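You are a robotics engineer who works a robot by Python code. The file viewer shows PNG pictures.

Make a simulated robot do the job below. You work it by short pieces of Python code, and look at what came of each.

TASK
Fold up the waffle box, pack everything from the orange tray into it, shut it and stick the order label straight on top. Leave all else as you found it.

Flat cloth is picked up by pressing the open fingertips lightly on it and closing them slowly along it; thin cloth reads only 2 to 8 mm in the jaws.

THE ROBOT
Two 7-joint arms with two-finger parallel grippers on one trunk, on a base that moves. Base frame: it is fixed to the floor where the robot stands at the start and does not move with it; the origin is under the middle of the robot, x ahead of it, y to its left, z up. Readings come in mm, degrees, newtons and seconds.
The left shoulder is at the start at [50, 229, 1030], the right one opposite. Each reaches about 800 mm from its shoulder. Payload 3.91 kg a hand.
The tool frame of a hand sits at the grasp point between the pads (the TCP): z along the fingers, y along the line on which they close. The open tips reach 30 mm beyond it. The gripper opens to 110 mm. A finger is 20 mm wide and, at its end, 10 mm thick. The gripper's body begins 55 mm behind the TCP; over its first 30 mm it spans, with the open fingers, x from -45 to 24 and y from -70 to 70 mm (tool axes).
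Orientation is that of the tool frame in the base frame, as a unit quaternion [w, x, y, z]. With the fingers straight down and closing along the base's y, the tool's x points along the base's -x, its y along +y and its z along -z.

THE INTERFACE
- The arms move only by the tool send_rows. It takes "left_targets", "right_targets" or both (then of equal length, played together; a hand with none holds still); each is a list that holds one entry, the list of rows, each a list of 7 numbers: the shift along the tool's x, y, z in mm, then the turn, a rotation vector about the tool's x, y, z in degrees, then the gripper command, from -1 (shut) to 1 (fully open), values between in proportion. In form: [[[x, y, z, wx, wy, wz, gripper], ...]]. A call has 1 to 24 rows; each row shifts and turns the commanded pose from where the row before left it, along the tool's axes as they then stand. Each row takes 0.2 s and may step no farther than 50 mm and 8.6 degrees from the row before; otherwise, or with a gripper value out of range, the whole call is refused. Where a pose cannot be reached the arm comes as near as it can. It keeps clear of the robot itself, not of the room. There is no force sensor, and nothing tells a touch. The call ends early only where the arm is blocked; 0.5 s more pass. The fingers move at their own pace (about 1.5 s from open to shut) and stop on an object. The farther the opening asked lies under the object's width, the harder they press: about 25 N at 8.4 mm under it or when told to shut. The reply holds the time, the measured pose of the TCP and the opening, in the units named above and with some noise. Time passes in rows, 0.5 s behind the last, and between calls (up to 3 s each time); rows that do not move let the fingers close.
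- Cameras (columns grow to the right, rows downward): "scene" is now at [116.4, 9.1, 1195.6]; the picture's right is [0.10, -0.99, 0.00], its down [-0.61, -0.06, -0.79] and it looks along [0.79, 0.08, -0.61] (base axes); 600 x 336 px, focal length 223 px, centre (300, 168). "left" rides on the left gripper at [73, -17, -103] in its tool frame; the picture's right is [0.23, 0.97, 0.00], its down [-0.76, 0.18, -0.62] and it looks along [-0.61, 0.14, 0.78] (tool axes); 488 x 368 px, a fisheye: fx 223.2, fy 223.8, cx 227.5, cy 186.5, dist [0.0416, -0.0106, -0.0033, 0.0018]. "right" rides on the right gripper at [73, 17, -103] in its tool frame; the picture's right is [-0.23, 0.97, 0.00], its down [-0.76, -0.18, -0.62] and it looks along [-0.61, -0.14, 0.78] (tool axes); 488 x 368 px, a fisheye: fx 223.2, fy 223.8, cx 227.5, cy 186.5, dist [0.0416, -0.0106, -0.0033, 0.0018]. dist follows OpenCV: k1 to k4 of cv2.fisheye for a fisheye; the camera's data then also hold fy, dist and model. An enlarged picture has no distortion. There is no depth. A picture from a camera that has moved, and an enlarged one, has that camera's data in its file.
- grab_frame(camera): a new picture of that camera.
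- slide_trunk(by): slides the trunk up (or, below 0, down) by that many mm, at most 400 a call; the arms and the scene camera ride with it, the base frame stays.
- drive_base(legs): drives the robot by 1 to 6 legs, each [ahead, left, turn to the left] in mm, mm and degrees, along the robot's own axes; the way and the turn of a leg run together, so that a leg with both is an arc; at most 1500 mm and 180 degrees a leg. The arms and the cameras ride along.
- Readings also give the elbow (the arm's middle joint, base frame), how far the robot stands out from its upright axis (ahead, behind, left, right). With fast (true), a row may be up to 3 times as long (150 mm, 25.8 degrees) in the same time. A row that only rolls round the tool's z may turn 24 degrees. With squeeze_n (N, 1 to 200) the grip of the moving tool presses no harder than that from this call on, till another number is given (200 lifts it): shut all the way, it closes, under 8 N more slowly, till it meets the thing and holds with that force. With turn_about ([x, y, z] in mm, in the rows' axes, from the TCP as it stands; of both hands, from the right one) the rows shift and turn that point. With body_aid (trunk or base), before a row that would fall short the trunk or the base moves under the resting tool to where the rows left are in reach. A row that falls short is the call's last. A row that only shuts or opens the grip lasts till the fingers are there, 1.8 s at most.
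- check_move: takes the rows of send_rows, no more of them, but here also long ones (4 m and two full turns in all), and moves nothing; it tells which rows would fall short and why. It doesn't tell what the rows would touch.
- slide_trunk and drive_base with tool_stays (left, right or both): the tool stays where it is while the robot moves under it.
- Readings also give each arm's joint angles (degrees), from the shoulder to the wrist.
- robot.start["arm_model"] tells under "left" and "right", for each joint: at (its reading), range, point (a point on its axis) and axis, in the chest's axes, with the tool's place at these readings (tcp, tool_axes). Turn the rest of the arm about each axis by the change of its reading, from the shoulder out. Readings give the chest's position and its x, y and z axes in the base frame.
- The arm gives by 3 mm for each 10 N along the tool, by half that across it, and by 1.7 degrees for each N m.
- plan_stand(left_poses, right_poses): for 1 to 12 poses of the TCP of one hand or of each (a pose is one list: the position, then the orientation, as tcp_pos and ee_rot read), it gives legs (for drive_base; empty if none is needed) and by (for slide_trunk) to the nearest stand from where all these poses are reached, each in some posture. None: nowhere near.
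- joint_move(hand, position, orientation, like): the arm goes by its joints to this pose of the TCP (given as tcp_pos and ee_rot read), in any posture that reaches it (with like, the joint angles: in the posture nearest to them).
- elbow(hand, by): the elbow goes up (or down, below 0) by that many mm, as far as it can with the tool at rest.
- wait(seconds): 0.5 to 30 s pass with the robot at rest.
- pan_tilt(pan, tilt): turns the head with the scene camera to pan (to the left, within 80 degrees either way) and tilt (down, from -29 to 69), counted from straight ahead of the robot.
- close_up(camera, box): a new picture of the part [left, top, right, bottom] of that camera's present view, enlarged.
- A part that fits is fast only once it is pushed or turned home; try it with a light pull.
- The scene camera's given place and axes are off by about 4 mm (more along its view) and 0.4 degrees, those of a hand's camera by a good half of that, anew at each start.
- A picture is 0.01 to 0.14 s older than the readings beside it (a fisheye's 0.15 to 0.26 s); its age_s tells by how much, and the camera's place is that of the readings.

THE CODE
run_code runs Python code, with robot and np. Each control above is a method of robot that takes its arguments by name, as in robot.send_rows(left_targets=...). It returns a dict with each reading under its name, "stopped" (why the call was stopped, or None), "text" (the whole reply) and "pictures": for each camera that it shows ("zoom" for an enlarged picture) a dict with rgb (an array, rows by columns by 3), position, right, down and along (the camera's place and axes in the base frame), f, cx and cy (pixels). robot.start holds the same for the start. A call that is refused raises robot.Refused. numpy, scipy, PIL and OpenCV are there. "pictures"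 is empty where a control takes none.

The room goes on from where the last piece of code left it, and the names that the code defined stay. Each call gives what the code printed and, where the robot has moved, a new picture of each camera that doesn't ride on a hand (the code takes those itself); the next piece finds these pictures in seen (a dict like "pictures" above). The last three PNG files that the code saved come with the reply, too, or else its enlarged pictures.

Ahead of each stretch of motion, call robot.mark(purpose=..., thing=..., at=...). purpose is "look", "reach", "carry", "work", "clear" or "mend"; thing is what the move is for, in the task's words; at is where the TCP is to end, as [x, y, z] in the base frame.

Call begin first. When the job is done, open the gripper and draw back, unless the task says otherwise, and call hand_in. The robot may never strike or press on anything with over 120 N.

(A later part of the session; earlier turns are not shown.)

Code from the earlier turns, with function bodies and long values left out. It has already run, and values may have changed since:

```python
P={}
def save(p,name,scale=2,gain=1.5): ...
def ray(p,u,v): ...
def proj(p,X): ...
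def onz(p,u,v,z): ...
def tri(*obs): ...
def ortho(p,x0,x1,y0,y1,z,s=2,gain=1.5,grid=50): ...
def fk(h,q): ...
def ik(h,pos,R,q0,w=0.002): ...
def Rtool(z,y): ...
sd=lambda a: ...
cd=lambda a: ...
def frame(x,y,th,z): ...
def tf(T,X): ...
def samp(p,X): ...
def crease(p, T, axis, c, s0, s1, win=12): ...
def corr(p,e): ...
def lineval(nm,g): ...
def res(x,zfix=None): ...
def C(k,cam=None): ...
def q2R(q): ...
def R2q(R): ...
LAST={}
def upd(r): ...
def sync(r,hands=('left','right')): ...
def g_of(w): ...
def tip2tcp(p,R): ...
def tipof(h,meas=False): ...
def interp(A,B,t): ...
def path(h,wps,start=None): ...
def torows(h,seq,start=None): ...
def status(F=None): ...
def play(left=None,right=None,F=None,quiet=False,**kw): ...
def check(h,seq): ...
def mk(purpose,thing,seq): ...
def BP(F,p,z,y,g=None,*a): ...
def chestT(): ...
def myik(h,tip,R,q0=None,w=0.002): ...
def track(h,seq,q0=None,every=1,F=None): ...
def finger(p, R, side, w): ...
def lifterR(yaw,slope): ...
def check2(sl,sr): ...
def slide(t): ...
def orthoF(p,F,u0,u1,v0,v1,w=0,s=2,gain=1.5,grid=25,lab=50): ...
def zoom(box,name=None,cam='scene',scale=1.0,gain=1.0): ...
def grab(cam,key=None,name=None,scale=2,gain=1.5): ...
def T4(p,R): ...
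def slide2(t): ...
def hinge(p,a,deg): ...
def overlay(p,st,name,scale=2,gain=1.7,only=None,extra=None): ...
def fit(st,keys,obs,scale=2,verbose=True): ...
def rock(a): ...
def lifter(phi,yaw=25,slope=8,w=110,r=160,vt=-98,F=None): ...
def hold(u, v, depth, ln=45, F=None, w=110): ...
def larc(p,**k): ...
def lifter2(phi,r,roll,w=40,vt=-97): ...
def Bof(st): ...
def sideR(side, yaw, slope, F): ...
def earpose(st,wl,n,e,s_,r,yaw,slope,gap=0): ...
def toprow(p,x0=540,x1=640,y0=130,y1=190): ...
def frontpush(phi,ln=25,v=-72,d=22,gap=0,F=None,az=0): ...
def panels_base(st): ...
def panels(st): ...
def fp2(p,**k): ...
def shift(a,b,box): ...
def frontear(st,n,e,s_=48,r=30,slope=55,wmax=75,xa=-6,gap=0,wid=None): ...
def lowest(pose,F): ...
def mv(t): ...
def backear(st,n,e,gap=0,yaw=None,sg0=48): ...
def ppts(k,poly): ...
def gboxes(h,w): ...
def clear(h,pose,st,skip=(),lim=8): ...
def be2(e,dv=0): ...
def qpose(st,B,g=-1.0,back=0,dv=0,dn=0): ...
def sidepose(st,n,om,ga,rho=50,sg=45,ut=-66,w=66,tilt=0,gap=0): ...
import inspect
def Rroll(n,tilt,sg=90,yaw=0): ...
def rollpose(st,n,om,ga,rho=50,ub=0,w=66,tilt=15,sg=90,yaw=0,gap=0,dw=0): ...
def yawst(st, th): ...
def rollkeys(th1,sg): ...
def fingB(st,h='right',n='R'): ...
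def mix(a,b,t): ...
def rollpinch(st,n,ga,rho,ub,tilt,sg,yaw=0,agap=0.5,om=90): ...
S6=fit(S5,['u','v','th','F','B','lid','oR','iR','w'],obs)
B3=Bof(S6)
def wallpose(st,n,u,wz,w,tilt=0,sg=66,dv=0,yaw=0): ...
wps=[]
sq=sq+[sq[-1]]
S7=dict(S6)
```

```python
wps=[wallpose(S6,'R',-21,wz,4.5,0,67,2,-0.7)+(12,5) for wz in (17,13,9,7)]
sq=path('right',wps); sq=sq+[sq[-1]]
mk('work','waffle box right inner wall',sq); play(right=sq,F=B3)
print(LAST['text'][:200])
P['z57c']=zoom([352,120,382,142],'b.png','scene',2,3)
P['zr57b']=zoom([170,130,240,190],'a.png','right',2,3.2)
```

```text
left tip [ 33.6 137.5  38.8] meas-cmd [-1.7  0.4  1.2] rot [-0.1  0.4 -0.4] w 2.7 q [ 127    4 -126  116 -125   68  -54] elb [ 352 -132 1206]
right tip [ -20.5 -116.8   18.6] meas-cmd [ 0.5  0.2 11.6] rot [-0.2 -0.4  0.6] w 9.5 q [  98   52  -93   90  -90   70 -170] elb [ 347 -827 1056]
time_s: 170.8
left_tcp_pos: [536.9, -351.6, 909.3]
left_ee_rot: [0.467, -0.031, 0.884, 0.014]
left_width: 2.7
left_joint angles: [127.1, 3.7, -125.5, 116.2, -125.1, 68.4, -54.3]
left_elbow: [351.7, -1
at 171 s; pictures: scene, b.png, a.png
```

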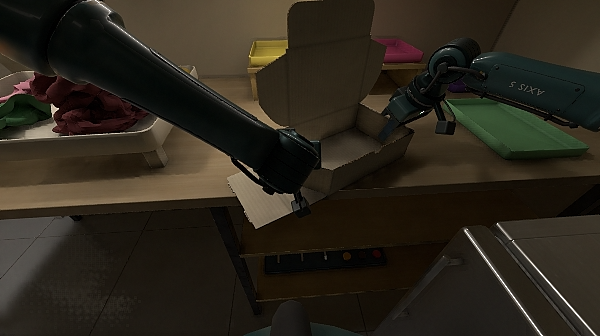

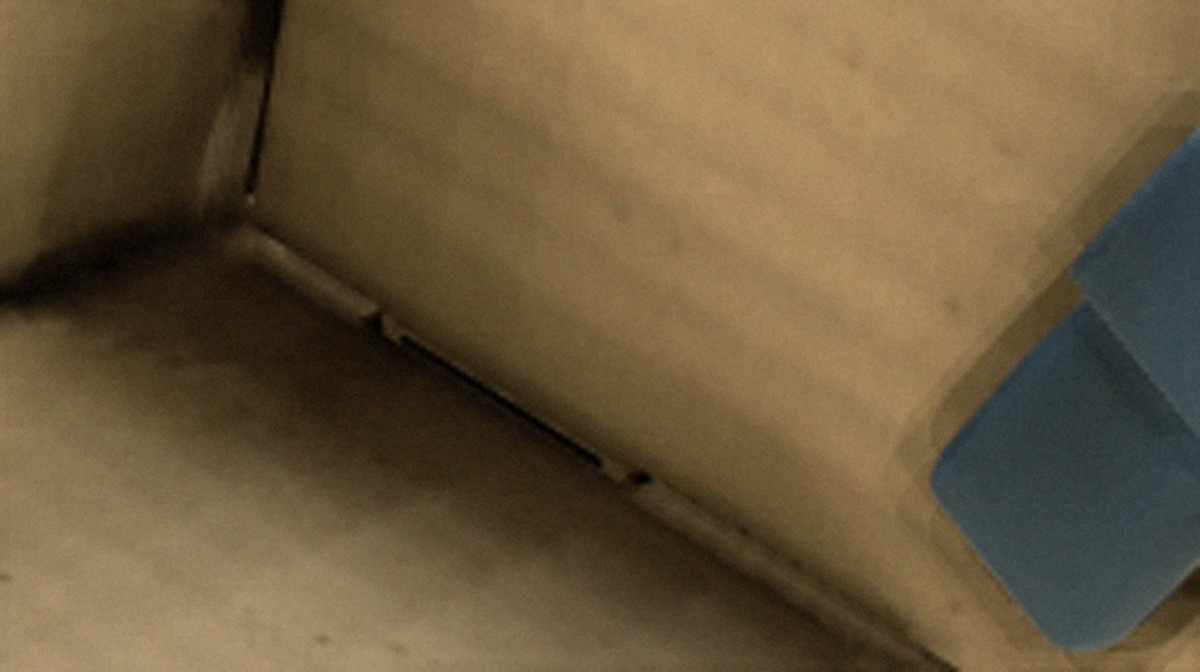

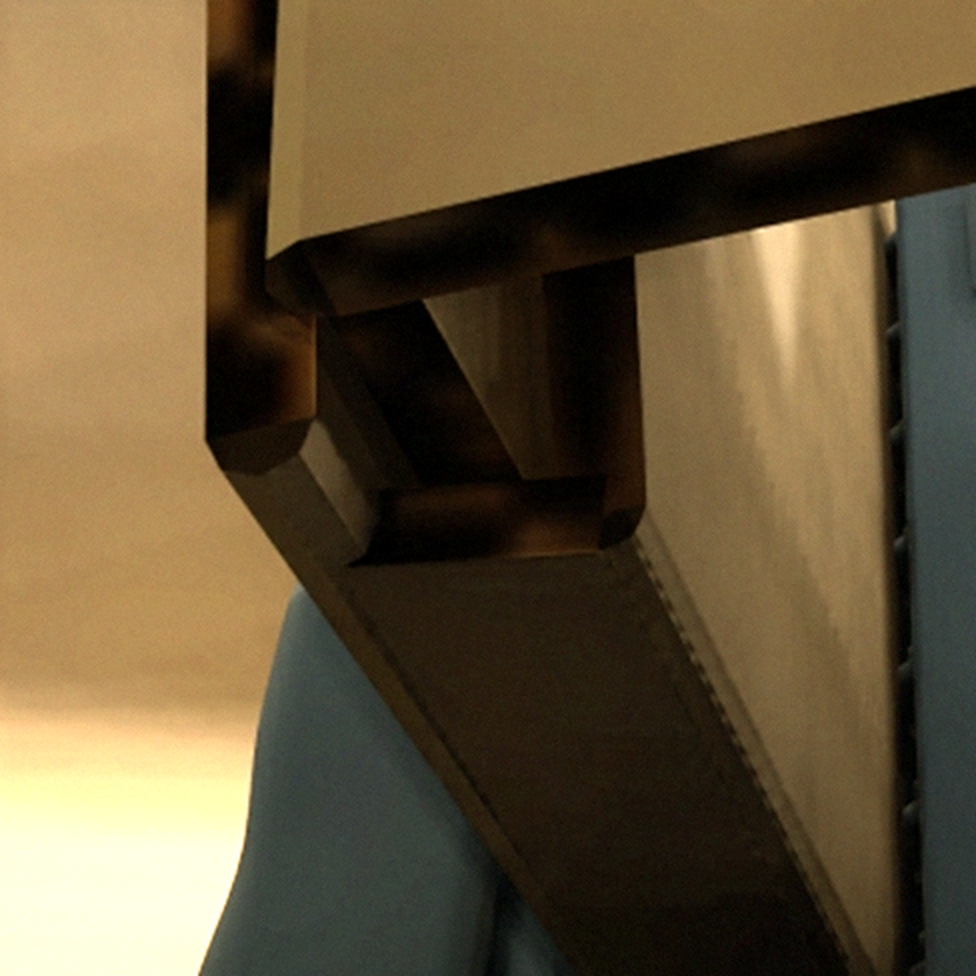

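```python
print(LAST['text']); print(LAST['stopped'])
P['z57']=zoom([260,40,460,220],'a.png','scene',2,1.7)
grab('right','r57','b.png',2,1.6)
S7=dict(S6); S7.update(oR=90,iR=180,B=90,lid=1)
overlay('z57',S7,'a.png',gain=1.7); overlay('r57',S7,'c.png',gain=1.6)
```

```text
time_s: 170.8
left_tcp_pos: [536.9, -351.6, 909.3]
left_ee_rot: [0.467, -0.031, 0.884, 0.014]
left_width: 2.7
left_joint angles: [127.1, 3.7, -125.5, 116.2, -125.1, 68.4, -54.3]
left_elbow: [351.7, -132.2, 1206.3]
right_tcp_pos: [642.3, -600.0, 899.7]
right_ee_rot: [0.195, -0.273, 0.941, 0.055]
right_width: 9.5
right_joint angles: [97.6, 51.8, -92.7, 90.3, -89.6, 70.3, -169.5]
right_elbow: [346.9, -827.0, 1055.7]
right joints allow a turn about the tool's z of: [340.0, 0.0]
trunk travel left (down, up): [-250.0, 253.0]
robot x, y, heading: [57.0, -384.4, 3.7]
stands out: [594.0, 295.0, 304.0, 523.0]
chest position: [58.3, -381.8, 1026.6]
chest axes: [[0.9979, 0.0653, 0.002], [-0.0653, 0.9979, -0.0004], [-0.002, 0.0002, 1.0]]
head pan, tilt: [-4.0, 41.9]
None
at 171 s; pictures: b.png, a.png, c.png
```

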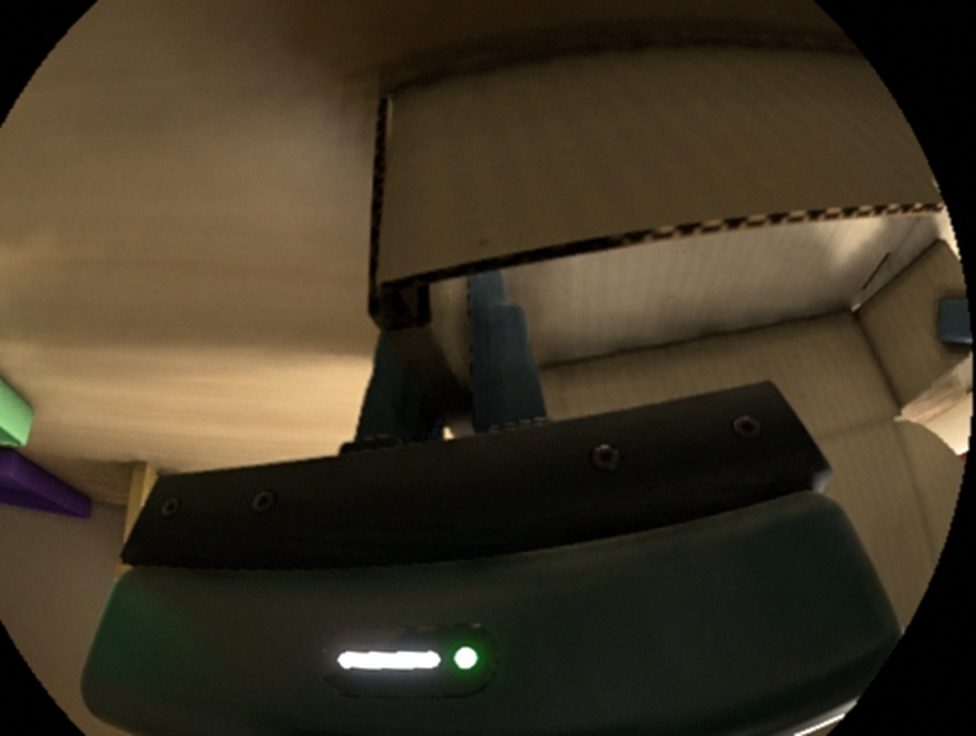

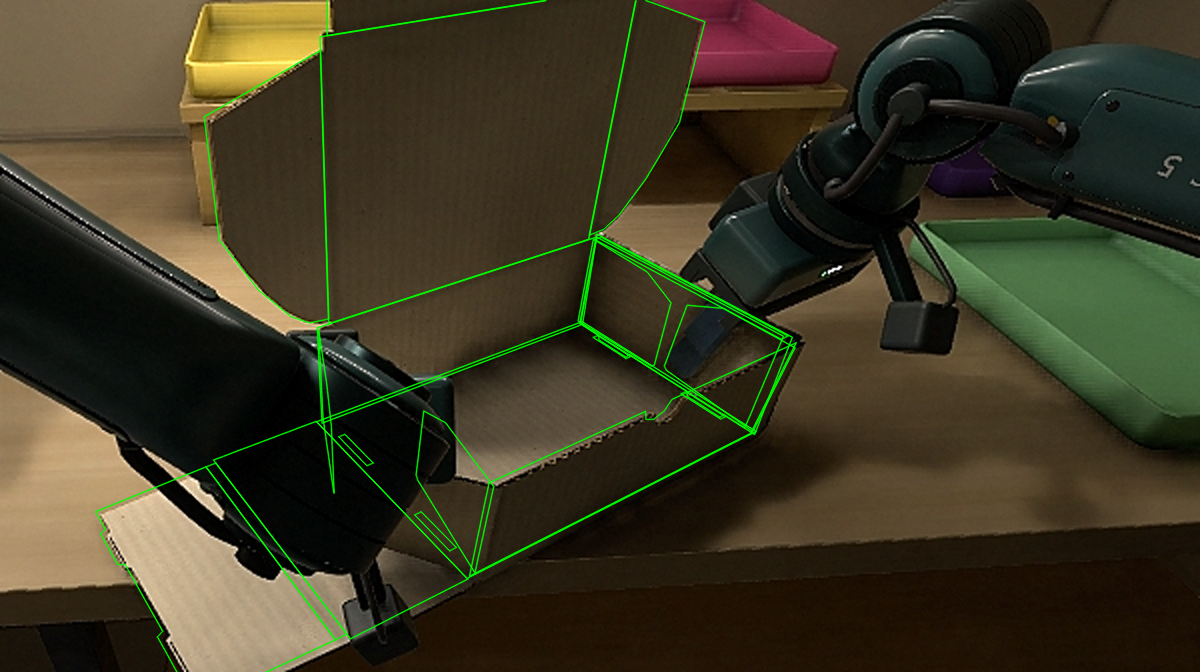

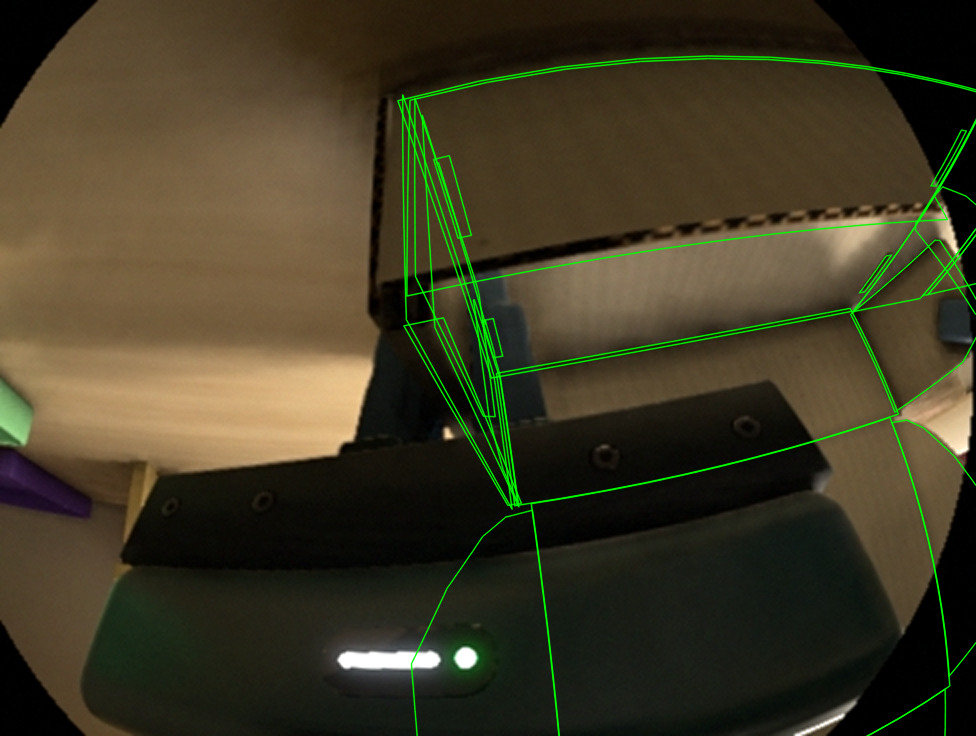

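```python
wps=[wallpose(S6,'R',-21,15,16,0,67,2,-0.7)+(12,5),wallpose(S6,'R',-18,19,16,0,66,2.5,-0.7)+(12,5),wallpose(S6,'R',12,19,16,0,60,2.5,-0.7)+(15,5)]
sq=path('right',wps); sq=sq+[sq[-1]]; check('right',sq)
print(clear('right',wallpose(S6,'R',12,12,16,0,60,0,-0.7),S7,lim=10))
mk('work','waffle box right inner wall',sq); play(right=sq,F=B3)
P['z58c']=zoom([352,120,382,142],'b.png','scene',2,3)
P['zr58b']=zoom([150,60,290,200],'a.png','right',2,3.0)
```

```text
right every row is in reach
['base/tip+:7.0', 'base/tip-:8.2', 'eFR/tip+:4.6', 'eFR/fin+:4.6', 'eFR/tip-:8.4', 'eFR/fin-:7.4', 'eFR/body:2.3', 'eBR/tip+:7.5', 'eBR/fin+:7.8', 'eBR/tip-:5.2', 'eBR/fin-:5.2', 'oR/tip+:9.6', 'oR/fin+:9.8', 'oR/tip-:3.0', 'oR/fin-:2.7', 'oR/body:0.0', 'sR/fin+:3.4', 'sR/fin-:2.7', 'sR/body:0.3', 'iR/tip+:3.0', 'iR/fin+:3.2', 'iR/tip-:9.7', 'iR/fin-:9.3', 'iR/body:0.3']
left tip [ 33.6 137.8  38.6] meas-cmd [-1.7  0.8  1. ] rot [-0.1  0.4 -0.4] w 2.7 q [ 127    4 -126  117 -125   68  -54] elb [ 352 -132 1206]
right tip [  13.6 -116.4   18.7] meas-cmd [ 1.6  1.1 -0.3] rot [0.1 0.1 0.1] w 15.9 q [  95   50  -92   88  -92   63 -169] elb [ 355 -815 1048]
at 172 s; pictures: scene, b.png, a.png
```

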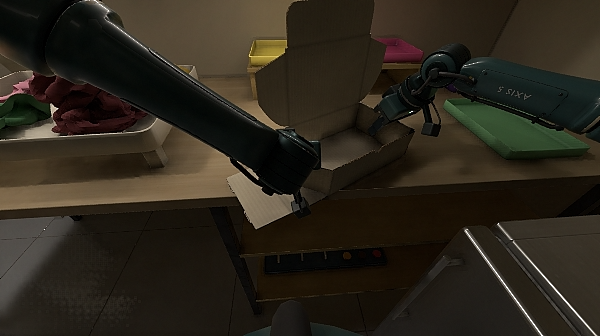

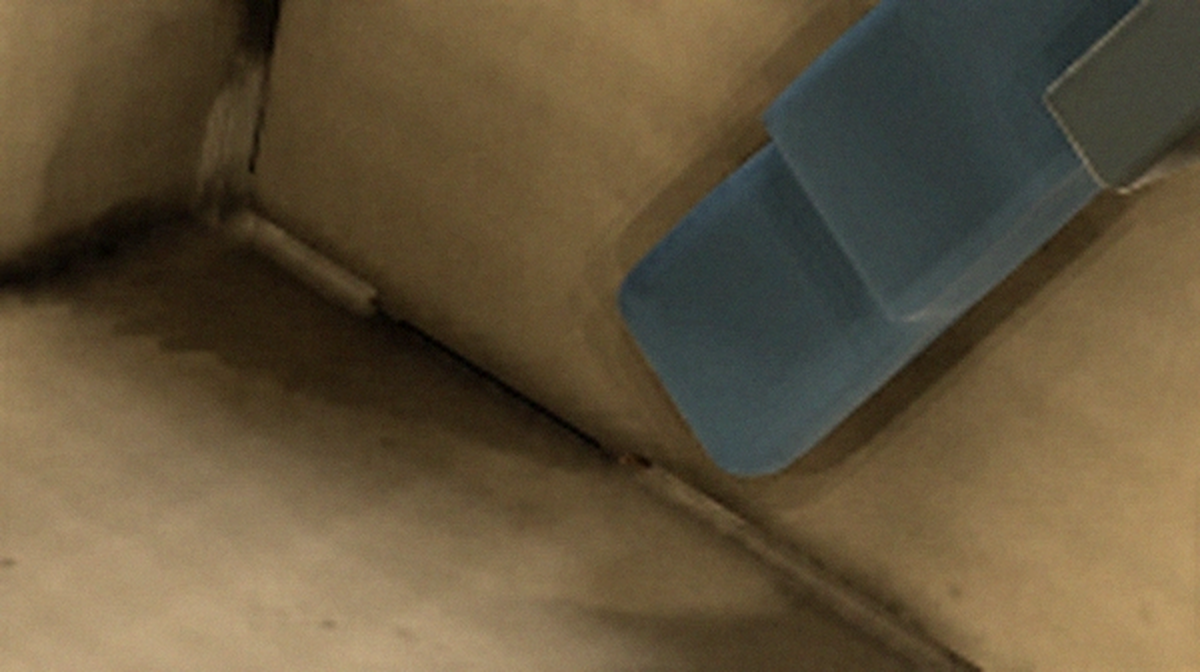

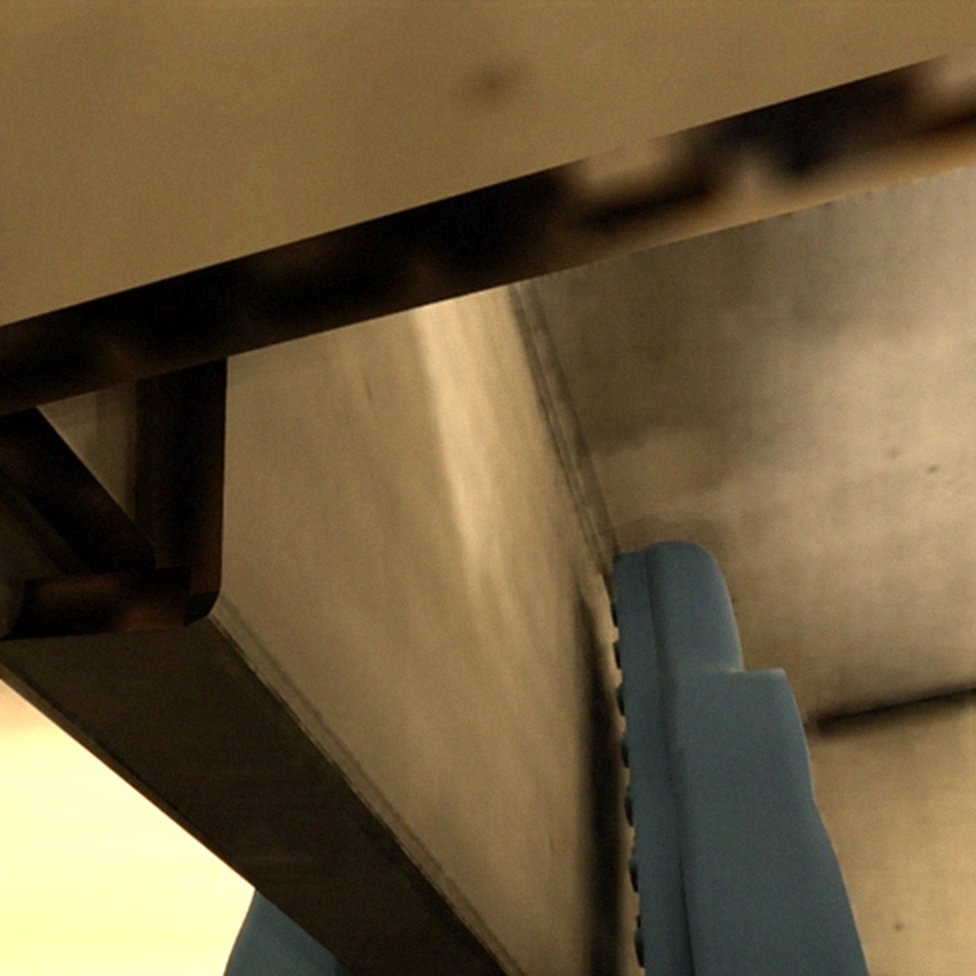

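```python
wps=[wallpose(S6,'R',12,wz,16,0,60,2.5,-0.7)+(12,5) for wz in (14,10,6)]
sq=path('right',wps); sq=sq+[sq[-1]]
mk('work','waffle box right inner wall',sq); play(right=sq,F=B3)
print([l for l in LAST['text'].split('\n') if ':' not in l or 'click' in l])
P['z59c']=zoom([352,120,382,142],'b.png','scene',2,3)
P['zr59b']=zoom([130,80,290,220],'a.png','right',2,3.0)
P['z59']=zoom([340,90,450,170],'c.png','scene',2,2.5)
```

```text
left tip [ 33.6 137.6  38.7] meas-cmd [-1.7  0.5  1.2] rot [ 0.1  0.4 -0.3] w 2.7 q [ 127    4 -126  116 -125   68  -54] elb [ 352 -132 1206]
right tip [  14.7 -117.3    9.3] meas-cmd [2.7 0.2 3.3] rot [-0.   0.1  0.3] w 15.9 q [  94   50  -92   88  -93   62 -169] elb [ 355 -822 1042]
[]
at 173 s; pictures: scene, b.png, a.png, c.png
```

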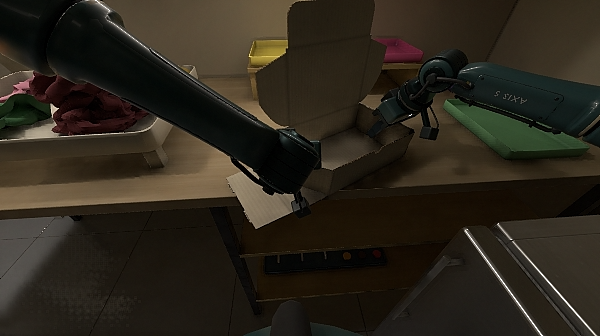

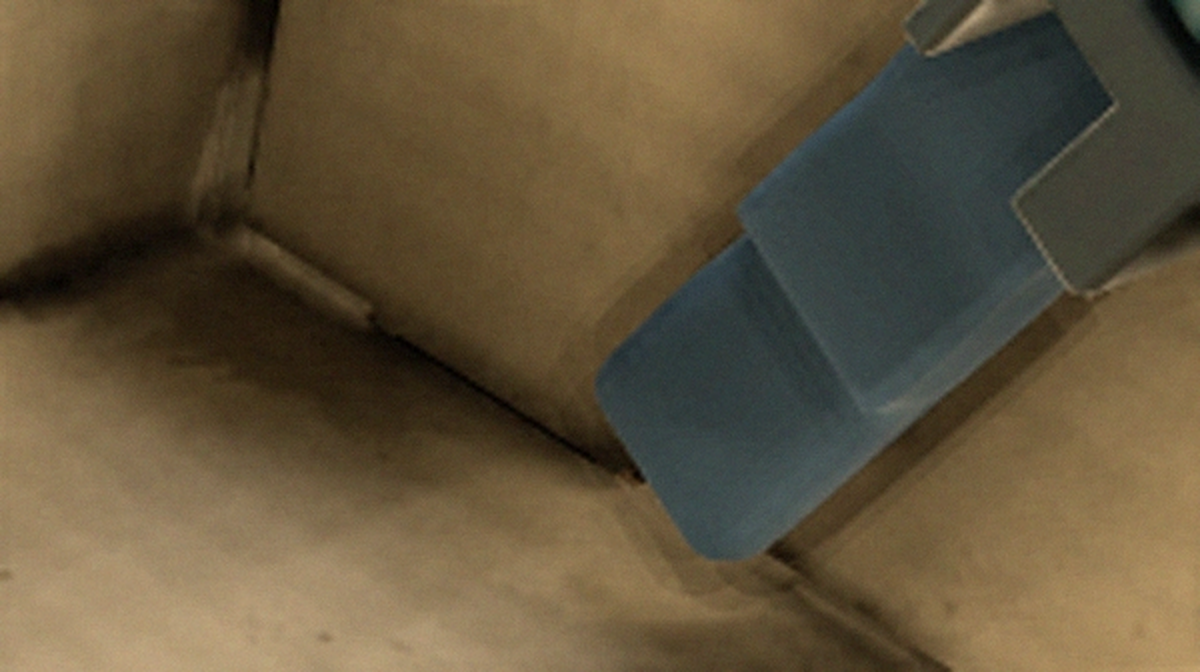

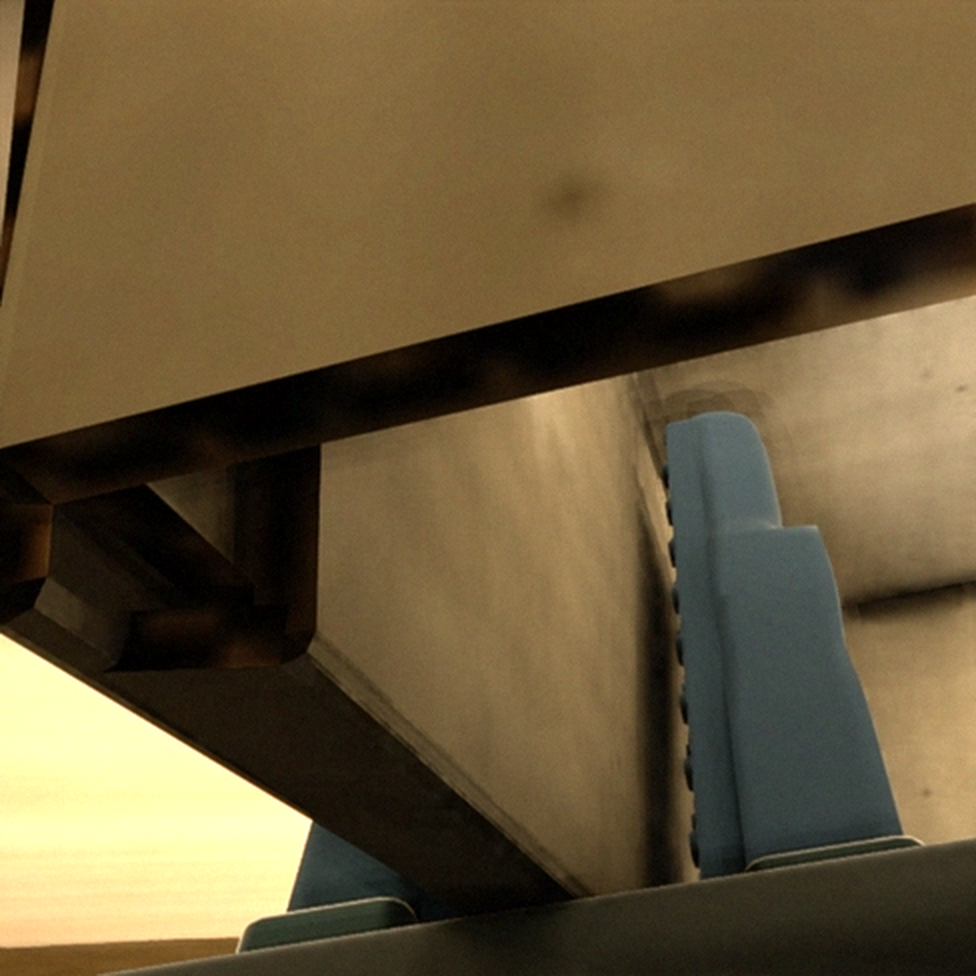

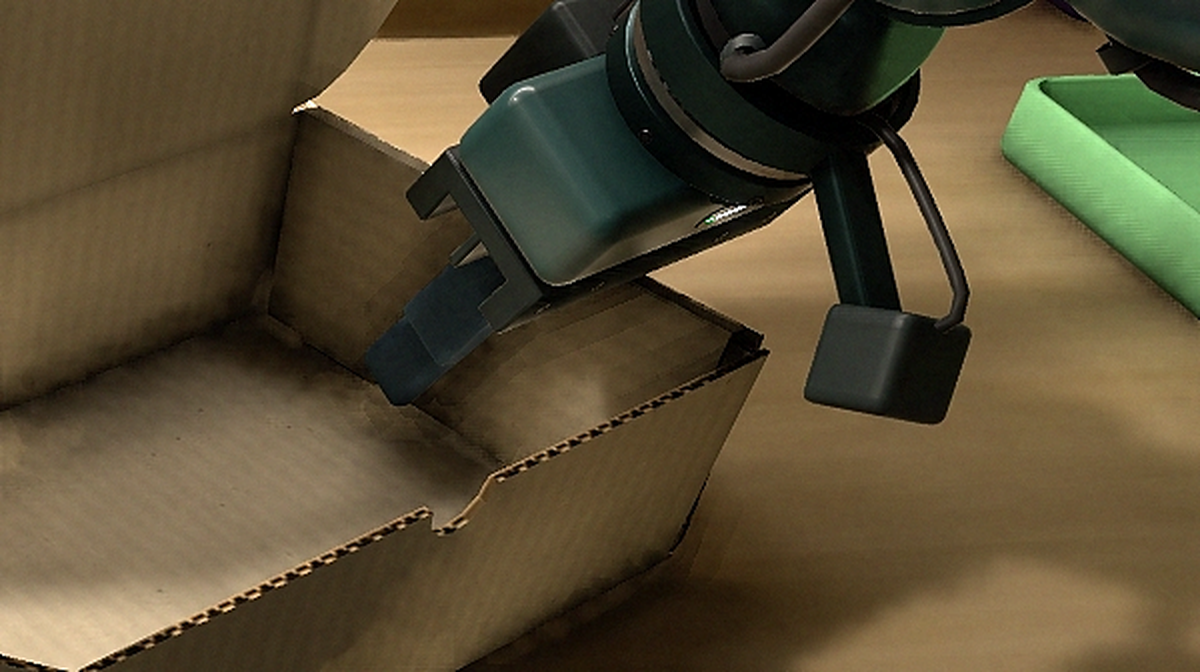

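```python
c=C('zr59b'); Bi=np.linalg.inv(B3)
def onplane(key,px,py,F,axis,val,scale=2):
    c=C(key); d=ray(c,px/scale,py/scale); o=np.array(c['position'])
    Fi=np.linalg.inv(F); o=tf(Fi,o); d=Fi[:3,:3]@d
    return o+d*(val-o[axis])/d[axis]
for key,pts in [('zr59b',[(108,671),(283,665),(318,635),(320,445),(130,612),(255,603)]),('zr57b',[(350,564),(600,549),(646,512),(636,258),(383,492),(605,477)]),('zr56b',[(347,510),(588,534),(636,493),(625,192),(388,440),(606,460)])]:
    if key=='zr59b':
        for p_ in pts: print(key,p_,np.round(onplane(key,*p_,B3,0,-78.5),2))
    else:
        for p_ in pts[:2]: print(key,p_,np.round(onplane(key,*p_,B3,0,-78.5),2))
for p_ in [(0,445),(500,320),(976,203)]: print('front top outer',np.round(onplane('zr59b',*p_,B3,2,71.1),2))
```

```text
Traceback (most recent call last):
  File "code104", line 8, in <module>
    for p_ in pts: print(key,p_,np.round(onplane(key,*p_,B3,0,-78.5),2))
                                         ~~~~~~~^^^^^^^^^^^^^^^^^^^^
  File "code104", line 4, in onplane
    Fi=np.linalg.inv(F); o=tf(Fi,o); d=Fi[:3,:3]@d
                                       ~~~~~~~~~^~
ValueError: matmul: Input operand 1 has a mismatch in its core dimension 0, with gufunc signature (n?,k),(k,m?)->(n?,m?) (size 2 is different from 3)
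at 173 s; pictures: none, as the robot has not moved
```

```python
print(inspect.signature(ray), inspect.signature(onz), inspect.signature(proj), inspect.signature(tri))
print(ray(C('zr59b'),100,100)); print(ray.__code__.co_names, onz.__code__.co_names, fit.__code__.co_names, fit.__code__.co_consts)
def onplane(key,px,py,F,axis,val,scale=2):
    c=C(key); o,d=ray(c,(px+.5)/scale-.5,(py+.5)/scale-.5)
    Fi=np.linalg.inv(F); o=tf(Fi,o); d=Fi[:3,:3]@d
    return o+d*(val-o[axis])/d[axis]
for key,pts in [('zr59b',[(108,671),(283,665),(318,635),(320,445),(130,612),(255,603)]),('zr57b',[(350,564),(600,549)]),('zr56b',[(347,510),(588,534)])]:
    for p_ in pts: print(key,p_,np.round(onplane(key,*p_,B3,0,-78.5),2))
for p_ in [(0,445),(500,320),(976,203)]: print('front top outer',np.round(onplane('zr59b',*p_,B3,2,71.1),2))
```

```text
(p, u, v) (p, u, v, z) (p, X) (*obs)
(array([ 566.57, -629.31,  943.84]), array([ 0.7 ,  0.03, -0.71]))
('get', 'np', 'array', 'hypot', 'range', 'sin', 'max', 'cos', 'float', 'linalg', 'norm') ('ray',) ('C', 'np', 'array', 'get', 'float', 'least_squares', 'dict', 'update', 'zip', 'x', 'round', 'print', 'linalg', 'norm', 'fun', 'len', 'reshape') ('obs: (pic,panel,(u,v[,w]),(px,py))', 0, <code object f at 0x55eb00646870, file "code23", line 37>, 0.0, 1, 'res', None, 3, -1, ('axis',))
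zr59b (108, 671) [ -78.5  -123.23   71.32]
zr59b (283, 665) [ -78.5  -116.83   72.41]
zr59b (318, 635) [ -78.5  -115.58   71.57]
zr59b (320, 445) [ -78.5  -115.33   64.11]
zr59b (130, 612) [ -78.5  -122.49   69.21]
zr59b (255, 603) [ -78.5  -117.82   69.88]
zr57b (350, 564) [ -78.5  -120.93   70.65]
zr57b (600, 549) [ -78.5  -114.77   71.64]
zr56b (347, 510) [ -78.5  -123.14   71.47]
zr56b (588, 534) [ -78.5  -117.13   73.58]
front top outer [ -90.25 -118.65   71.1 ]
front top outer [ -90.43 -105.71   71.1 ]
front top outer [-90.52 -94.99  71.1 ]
at 173 s; pictures: none, as the robot has not moved
```

```python
grab('left','l59','a.png',2,1.6)
S7.update(eFL=75,eBL=62,F=84.5)
obs=[('l59','eFL',(-87,191.5),(533,125)),('l59','eFL',(-137,191.5),(497,345)),('l59','eFL',(-149,167),(370,390))]
overlay('l59',S7,'b.png',gain=1.6)
P['zr59c']=zoom([380,90,488,220],'c.png','right',2,1.8)
```

```text
at 173 s; pictures: a.png, b.png, c.png
```

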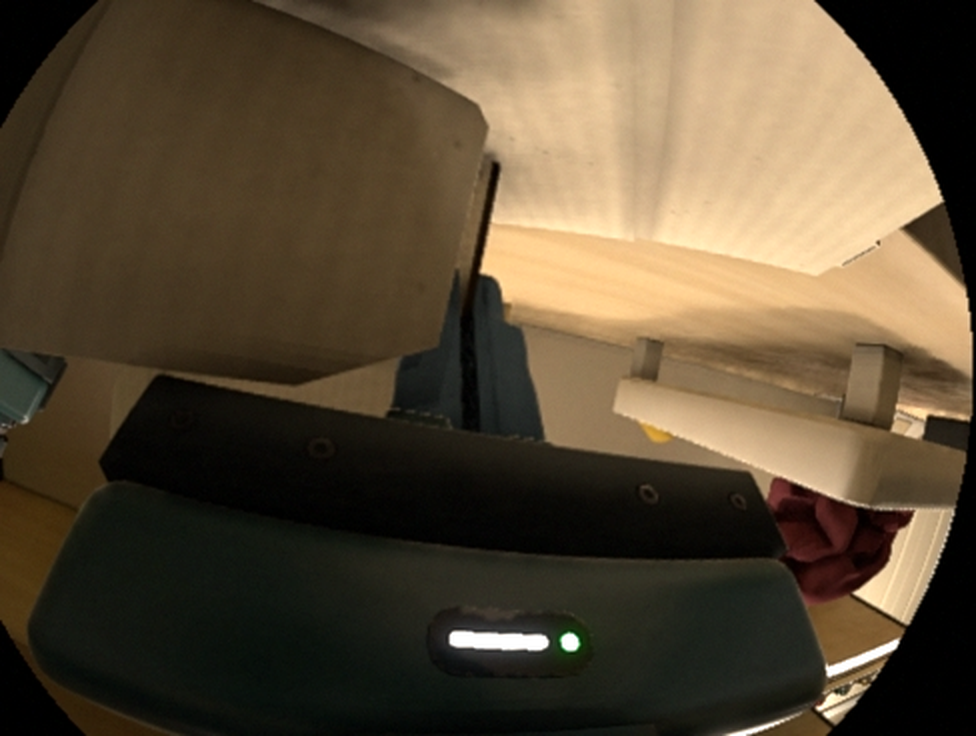

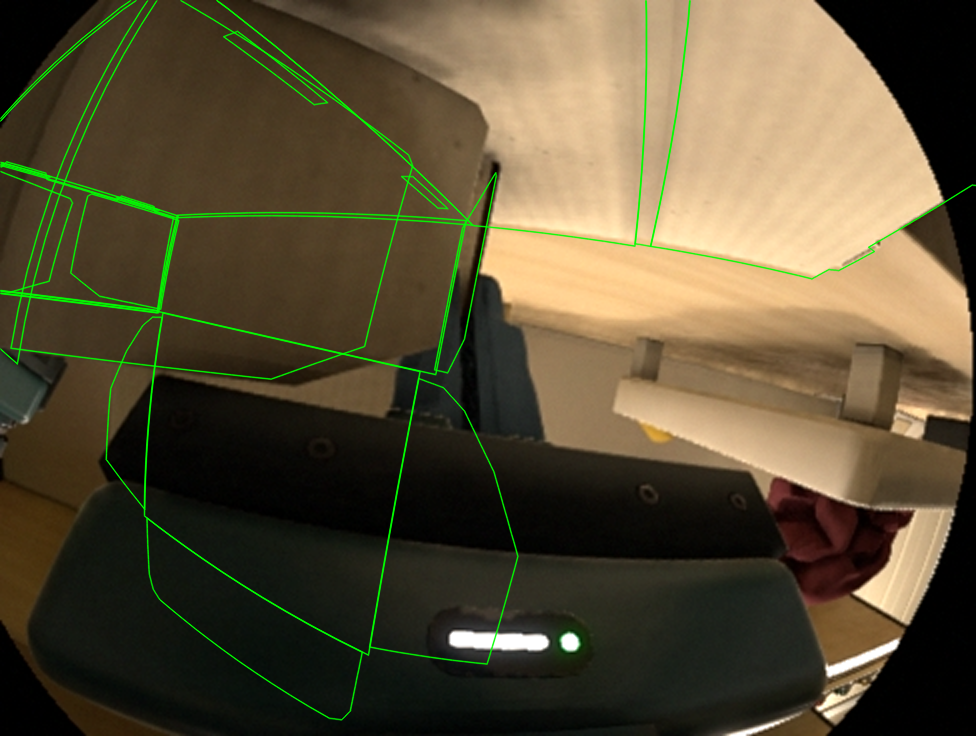

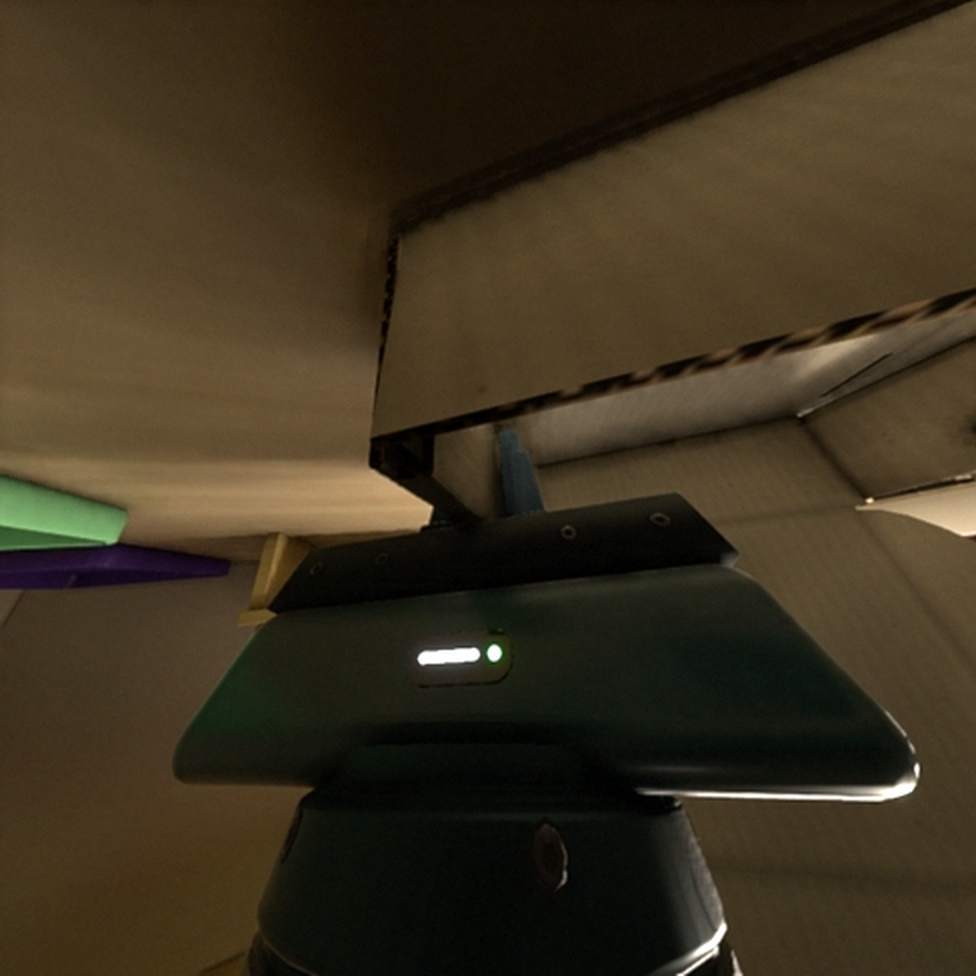

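```python
obs=[('l59','eFL',(-87,191.5,-3),(488,126)),('l59','eFL',(-137,191.5,-3),(441,345)),('l59','eFL',(-149,167,-3),(297,383)),('l59','eFL',(-85,189,-3),(479,104))]
S8=fit(S7,['eFL','F'],obs)
S8=fit(S7,['eFL','F','v'],obs)
pl=tipof('left',True); print(clear('left',(pl[0],pl[1],g_of(3)),S8,lim=12))
Ts,Os=panels(S8); Ri=pl[1].T
for q_ in [(-152,115),(-149,167),(-137,191.5)]:
    print(q_,np.round(Ri@(tf(Ts['eFL'],np.array([*q_,-1.5]))-pl[0]),1))
print(np.round(np.linalg.inv(B3)[:3,:3]@pl[1],2))
```

```text
{'eFL': 57.7, 'F': 87.6} res [1.9 0.5 5.1 4.3]
{'eFL': 51.6, 'F': 86.8, 'v': -68.0} res [1.3 0.9 0.8 0.8]
['eFL/fin-:6.8', 'eFL/body:-2.6', 'eBL/tip+:2.6', 'eBL/fin+:3.2', 'eBL/tip-:-2.9', 'eBL/fin-:0.3']
(-152, 115) [ 28.2 -81.8 -94.3]
(-149, 167) [ 17.1 -33.9 -77.1]
(-137, 191.5) [ 20.3 -11.  -62.5]
[[-0.5   0.48  0.72]
 [ 0.27  0.88 -0.39]
 [-0.82 -0.   -0.57]]
at 173 s; pictures: none, as the robot has not moved
```

```python
wps=[wallpose(S6,'R',12,wz,16,0,60,2.5,-0.7)+(12,5) for wz in (3,0.5)]
sq=path('right',wps); sq=sq+[sq[-1]]
mk('work','waffle box right inner wall',sq); play(right=sq,F=B3)
P['z60c']=zoom([352,120,382,142],'b.png','scene',2,3)
P['zr60b']=zoom([130,80,290,220],'a.png','right',2,3.0)
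```

```text
left tip [ 33.7 137.6  38.8] meas-cmd [-1.7  0.5  1.2] rot [-0.   0.4 -0.2] w 2.7 q [ 127    4 -126  116 -125   68  -54] elb [ 352 -132 1206]
right tip [  13.8 -116.7    9.7] meas-cmd [1.8 0.8 9.2] rot [-0.   0.4  0.2] w 15.9 q [  94   50  -92   88  -93   63 -169] elb [ 355 -822 1042]
at 174 s; pictures: scene, b.png, a.png
```

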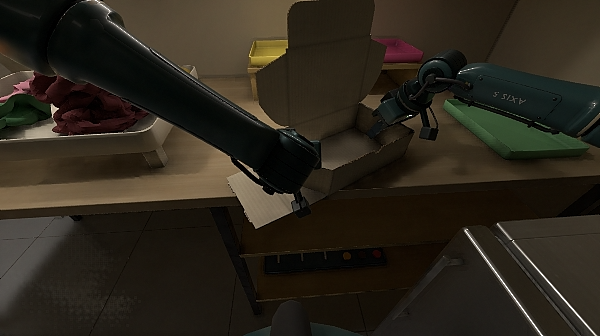

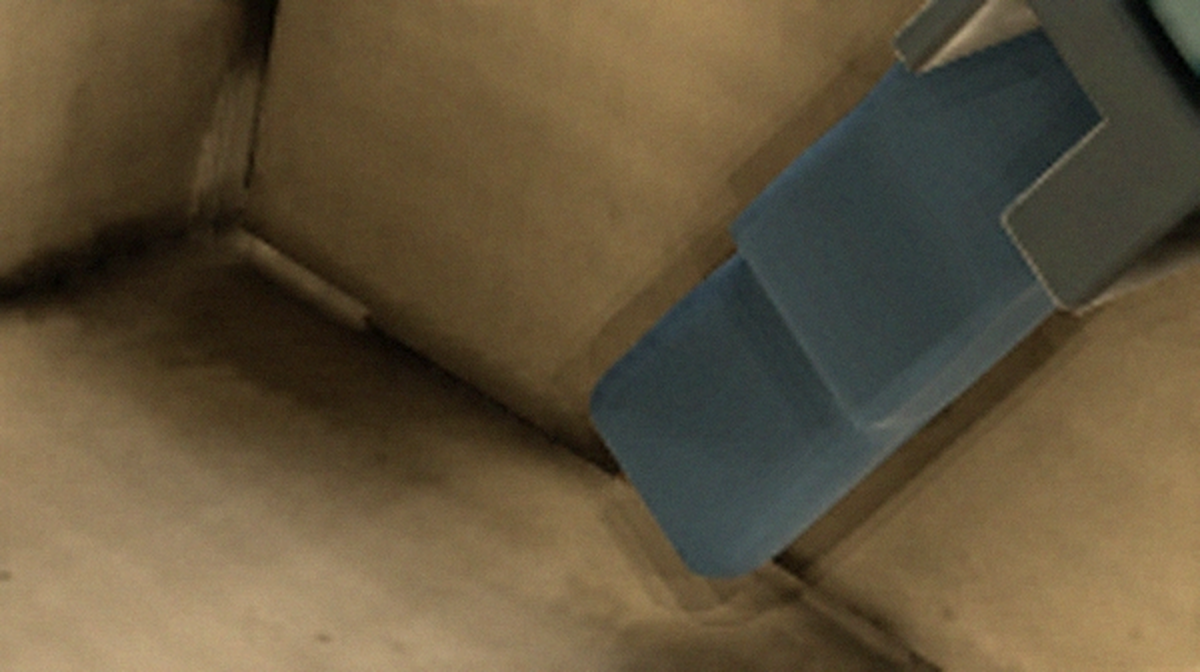

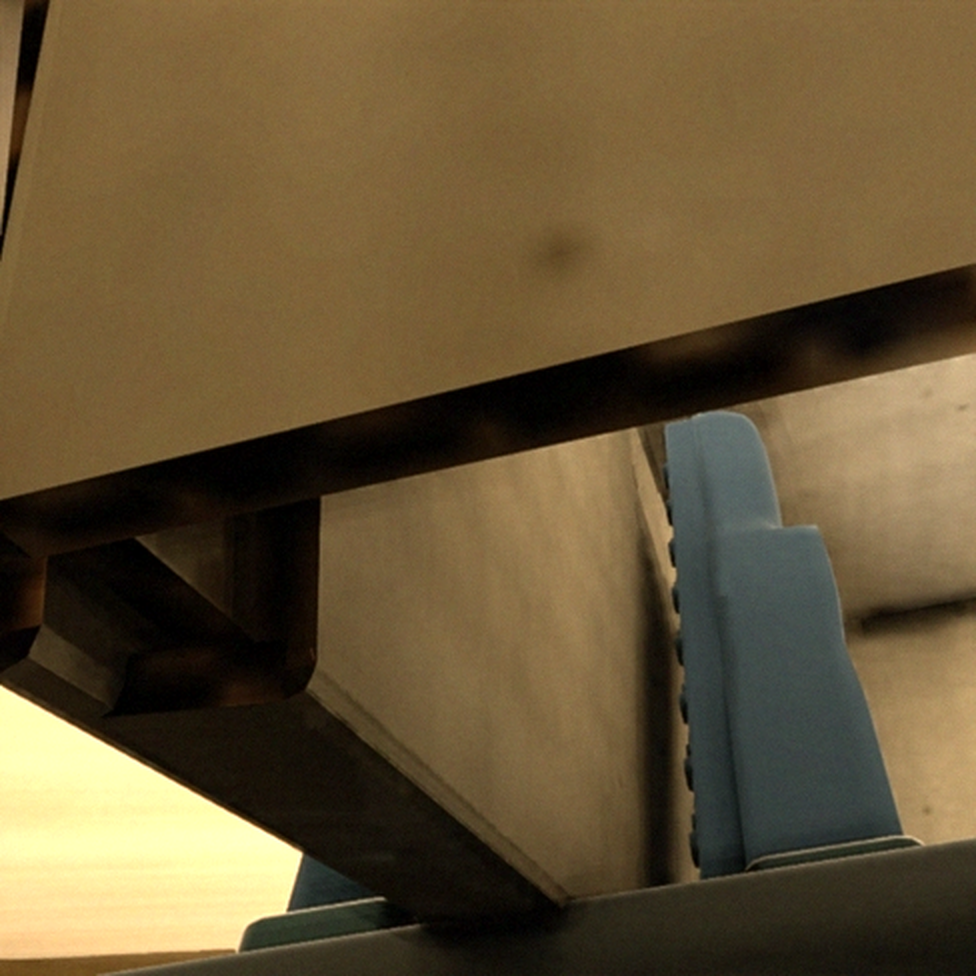

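```python
for key,pts in [('zr59b',[(108,671),(283,665),(0,633),(48,580)]),('zr60b',[(106,716),(278,702),(0,682),(42,627)])]:
    for p_ in pts: print(key,p_,np.round(onplane(key,*p_,B3,0,-78.5),2))
for p_ in [(0,497),(500,380),(976,264)]: print('front top outer',np.round(onplane('zr60b',*p_,B3,2,71.1),2))
P['zr60c']=zoom([110,130,190,210],'a.png','right',2,3.5)
```

```text
zr59b (108, 671) [ -78.5  -123.23   71.32]
zr59b (283, 665) [ -78.5  -116.83   72.41]
zr59b (0, 633) [ -78.5  -127.54   68.95]
zr59b (48, 580) [ -78.5  -125.78   67.21]
zr60b (106, 716) [ -78.5  -123.29   70.95]
zr60b (278, 702) [ -78.5  -116.86   71.69]
zr60b (0, 682) [ -78.5  -127.61   68.76]
zr60b (42, 627) [ -78.5  -126.07   66.86]
front top outer [ -91.25 -117.97   71.1 ]
front top outer [ -91.32 -105.17   71.1 ]
front top outer [-91.51 -94.51  71.1 ]
at 174 s; pictures: a.png
```

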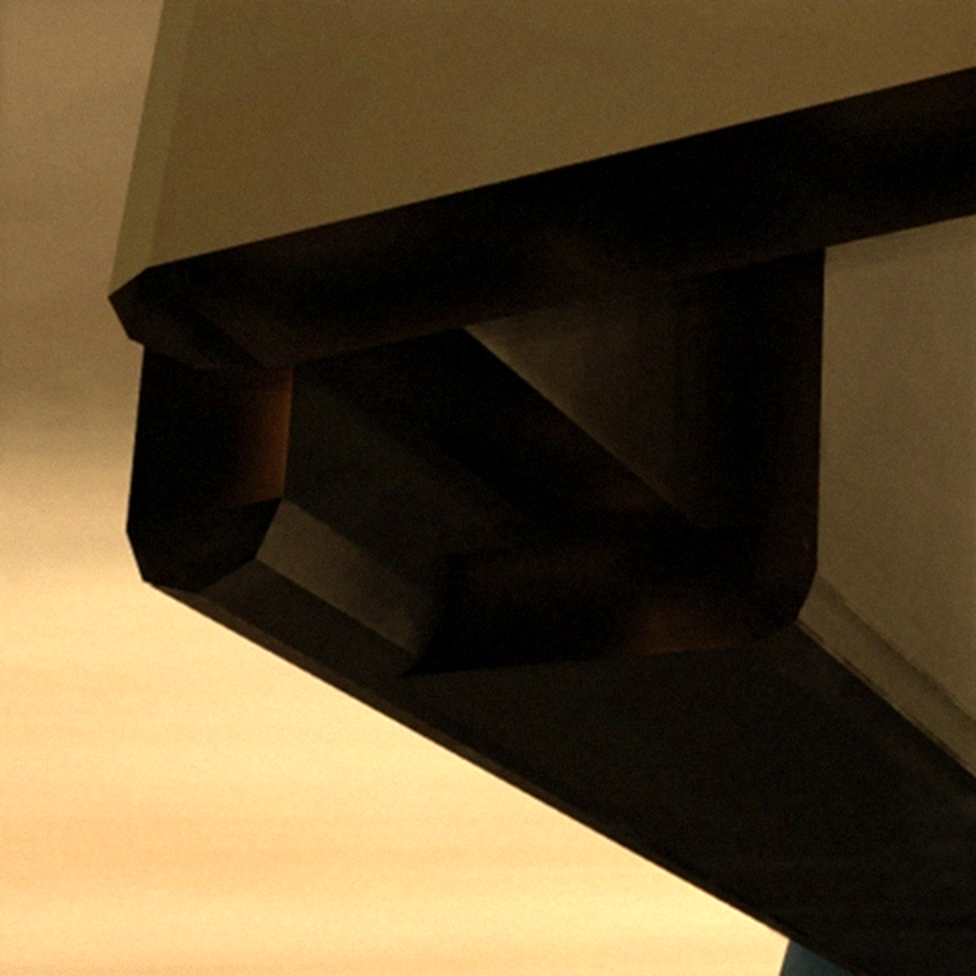

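```python
wps=[wallpose(S6,'R',12,0.5,w,0,60,3.2,-0.7)+(12,5) for w in (8,4,4)]
sq=path('right',wps); sq=sq+[sq[-1]]; print(len(sq))
mk('work','waffle box right inner wall',sq); play(right=sq,F=B3)
P['z61c']=zoom([352,120,382,142],'b.png','scene',2,3)
P['zr61b']=zoom([130,80,290,220],'a.png','right',2,3.0)
```

```text
4
left tip [ 33.6 137.6  38.8] meas-cmd [-1.8  0.6  1.2] rot [-0.   0.4 -0.2] w 2.7 q [ 127    4 -126  116 -125   68  -54] elb [ 352 -132 1206]
right tip [  12.8 -116.1    9.1] meas-cmd [0.8 2.1 8.6] rot [0.1 0.7 0.2] w 9.6 q [  94   50  -92   88  -92   63 -169] elb [ 355 -822 1042]
at 176 s; pictures: scene, b.png, a.png
```

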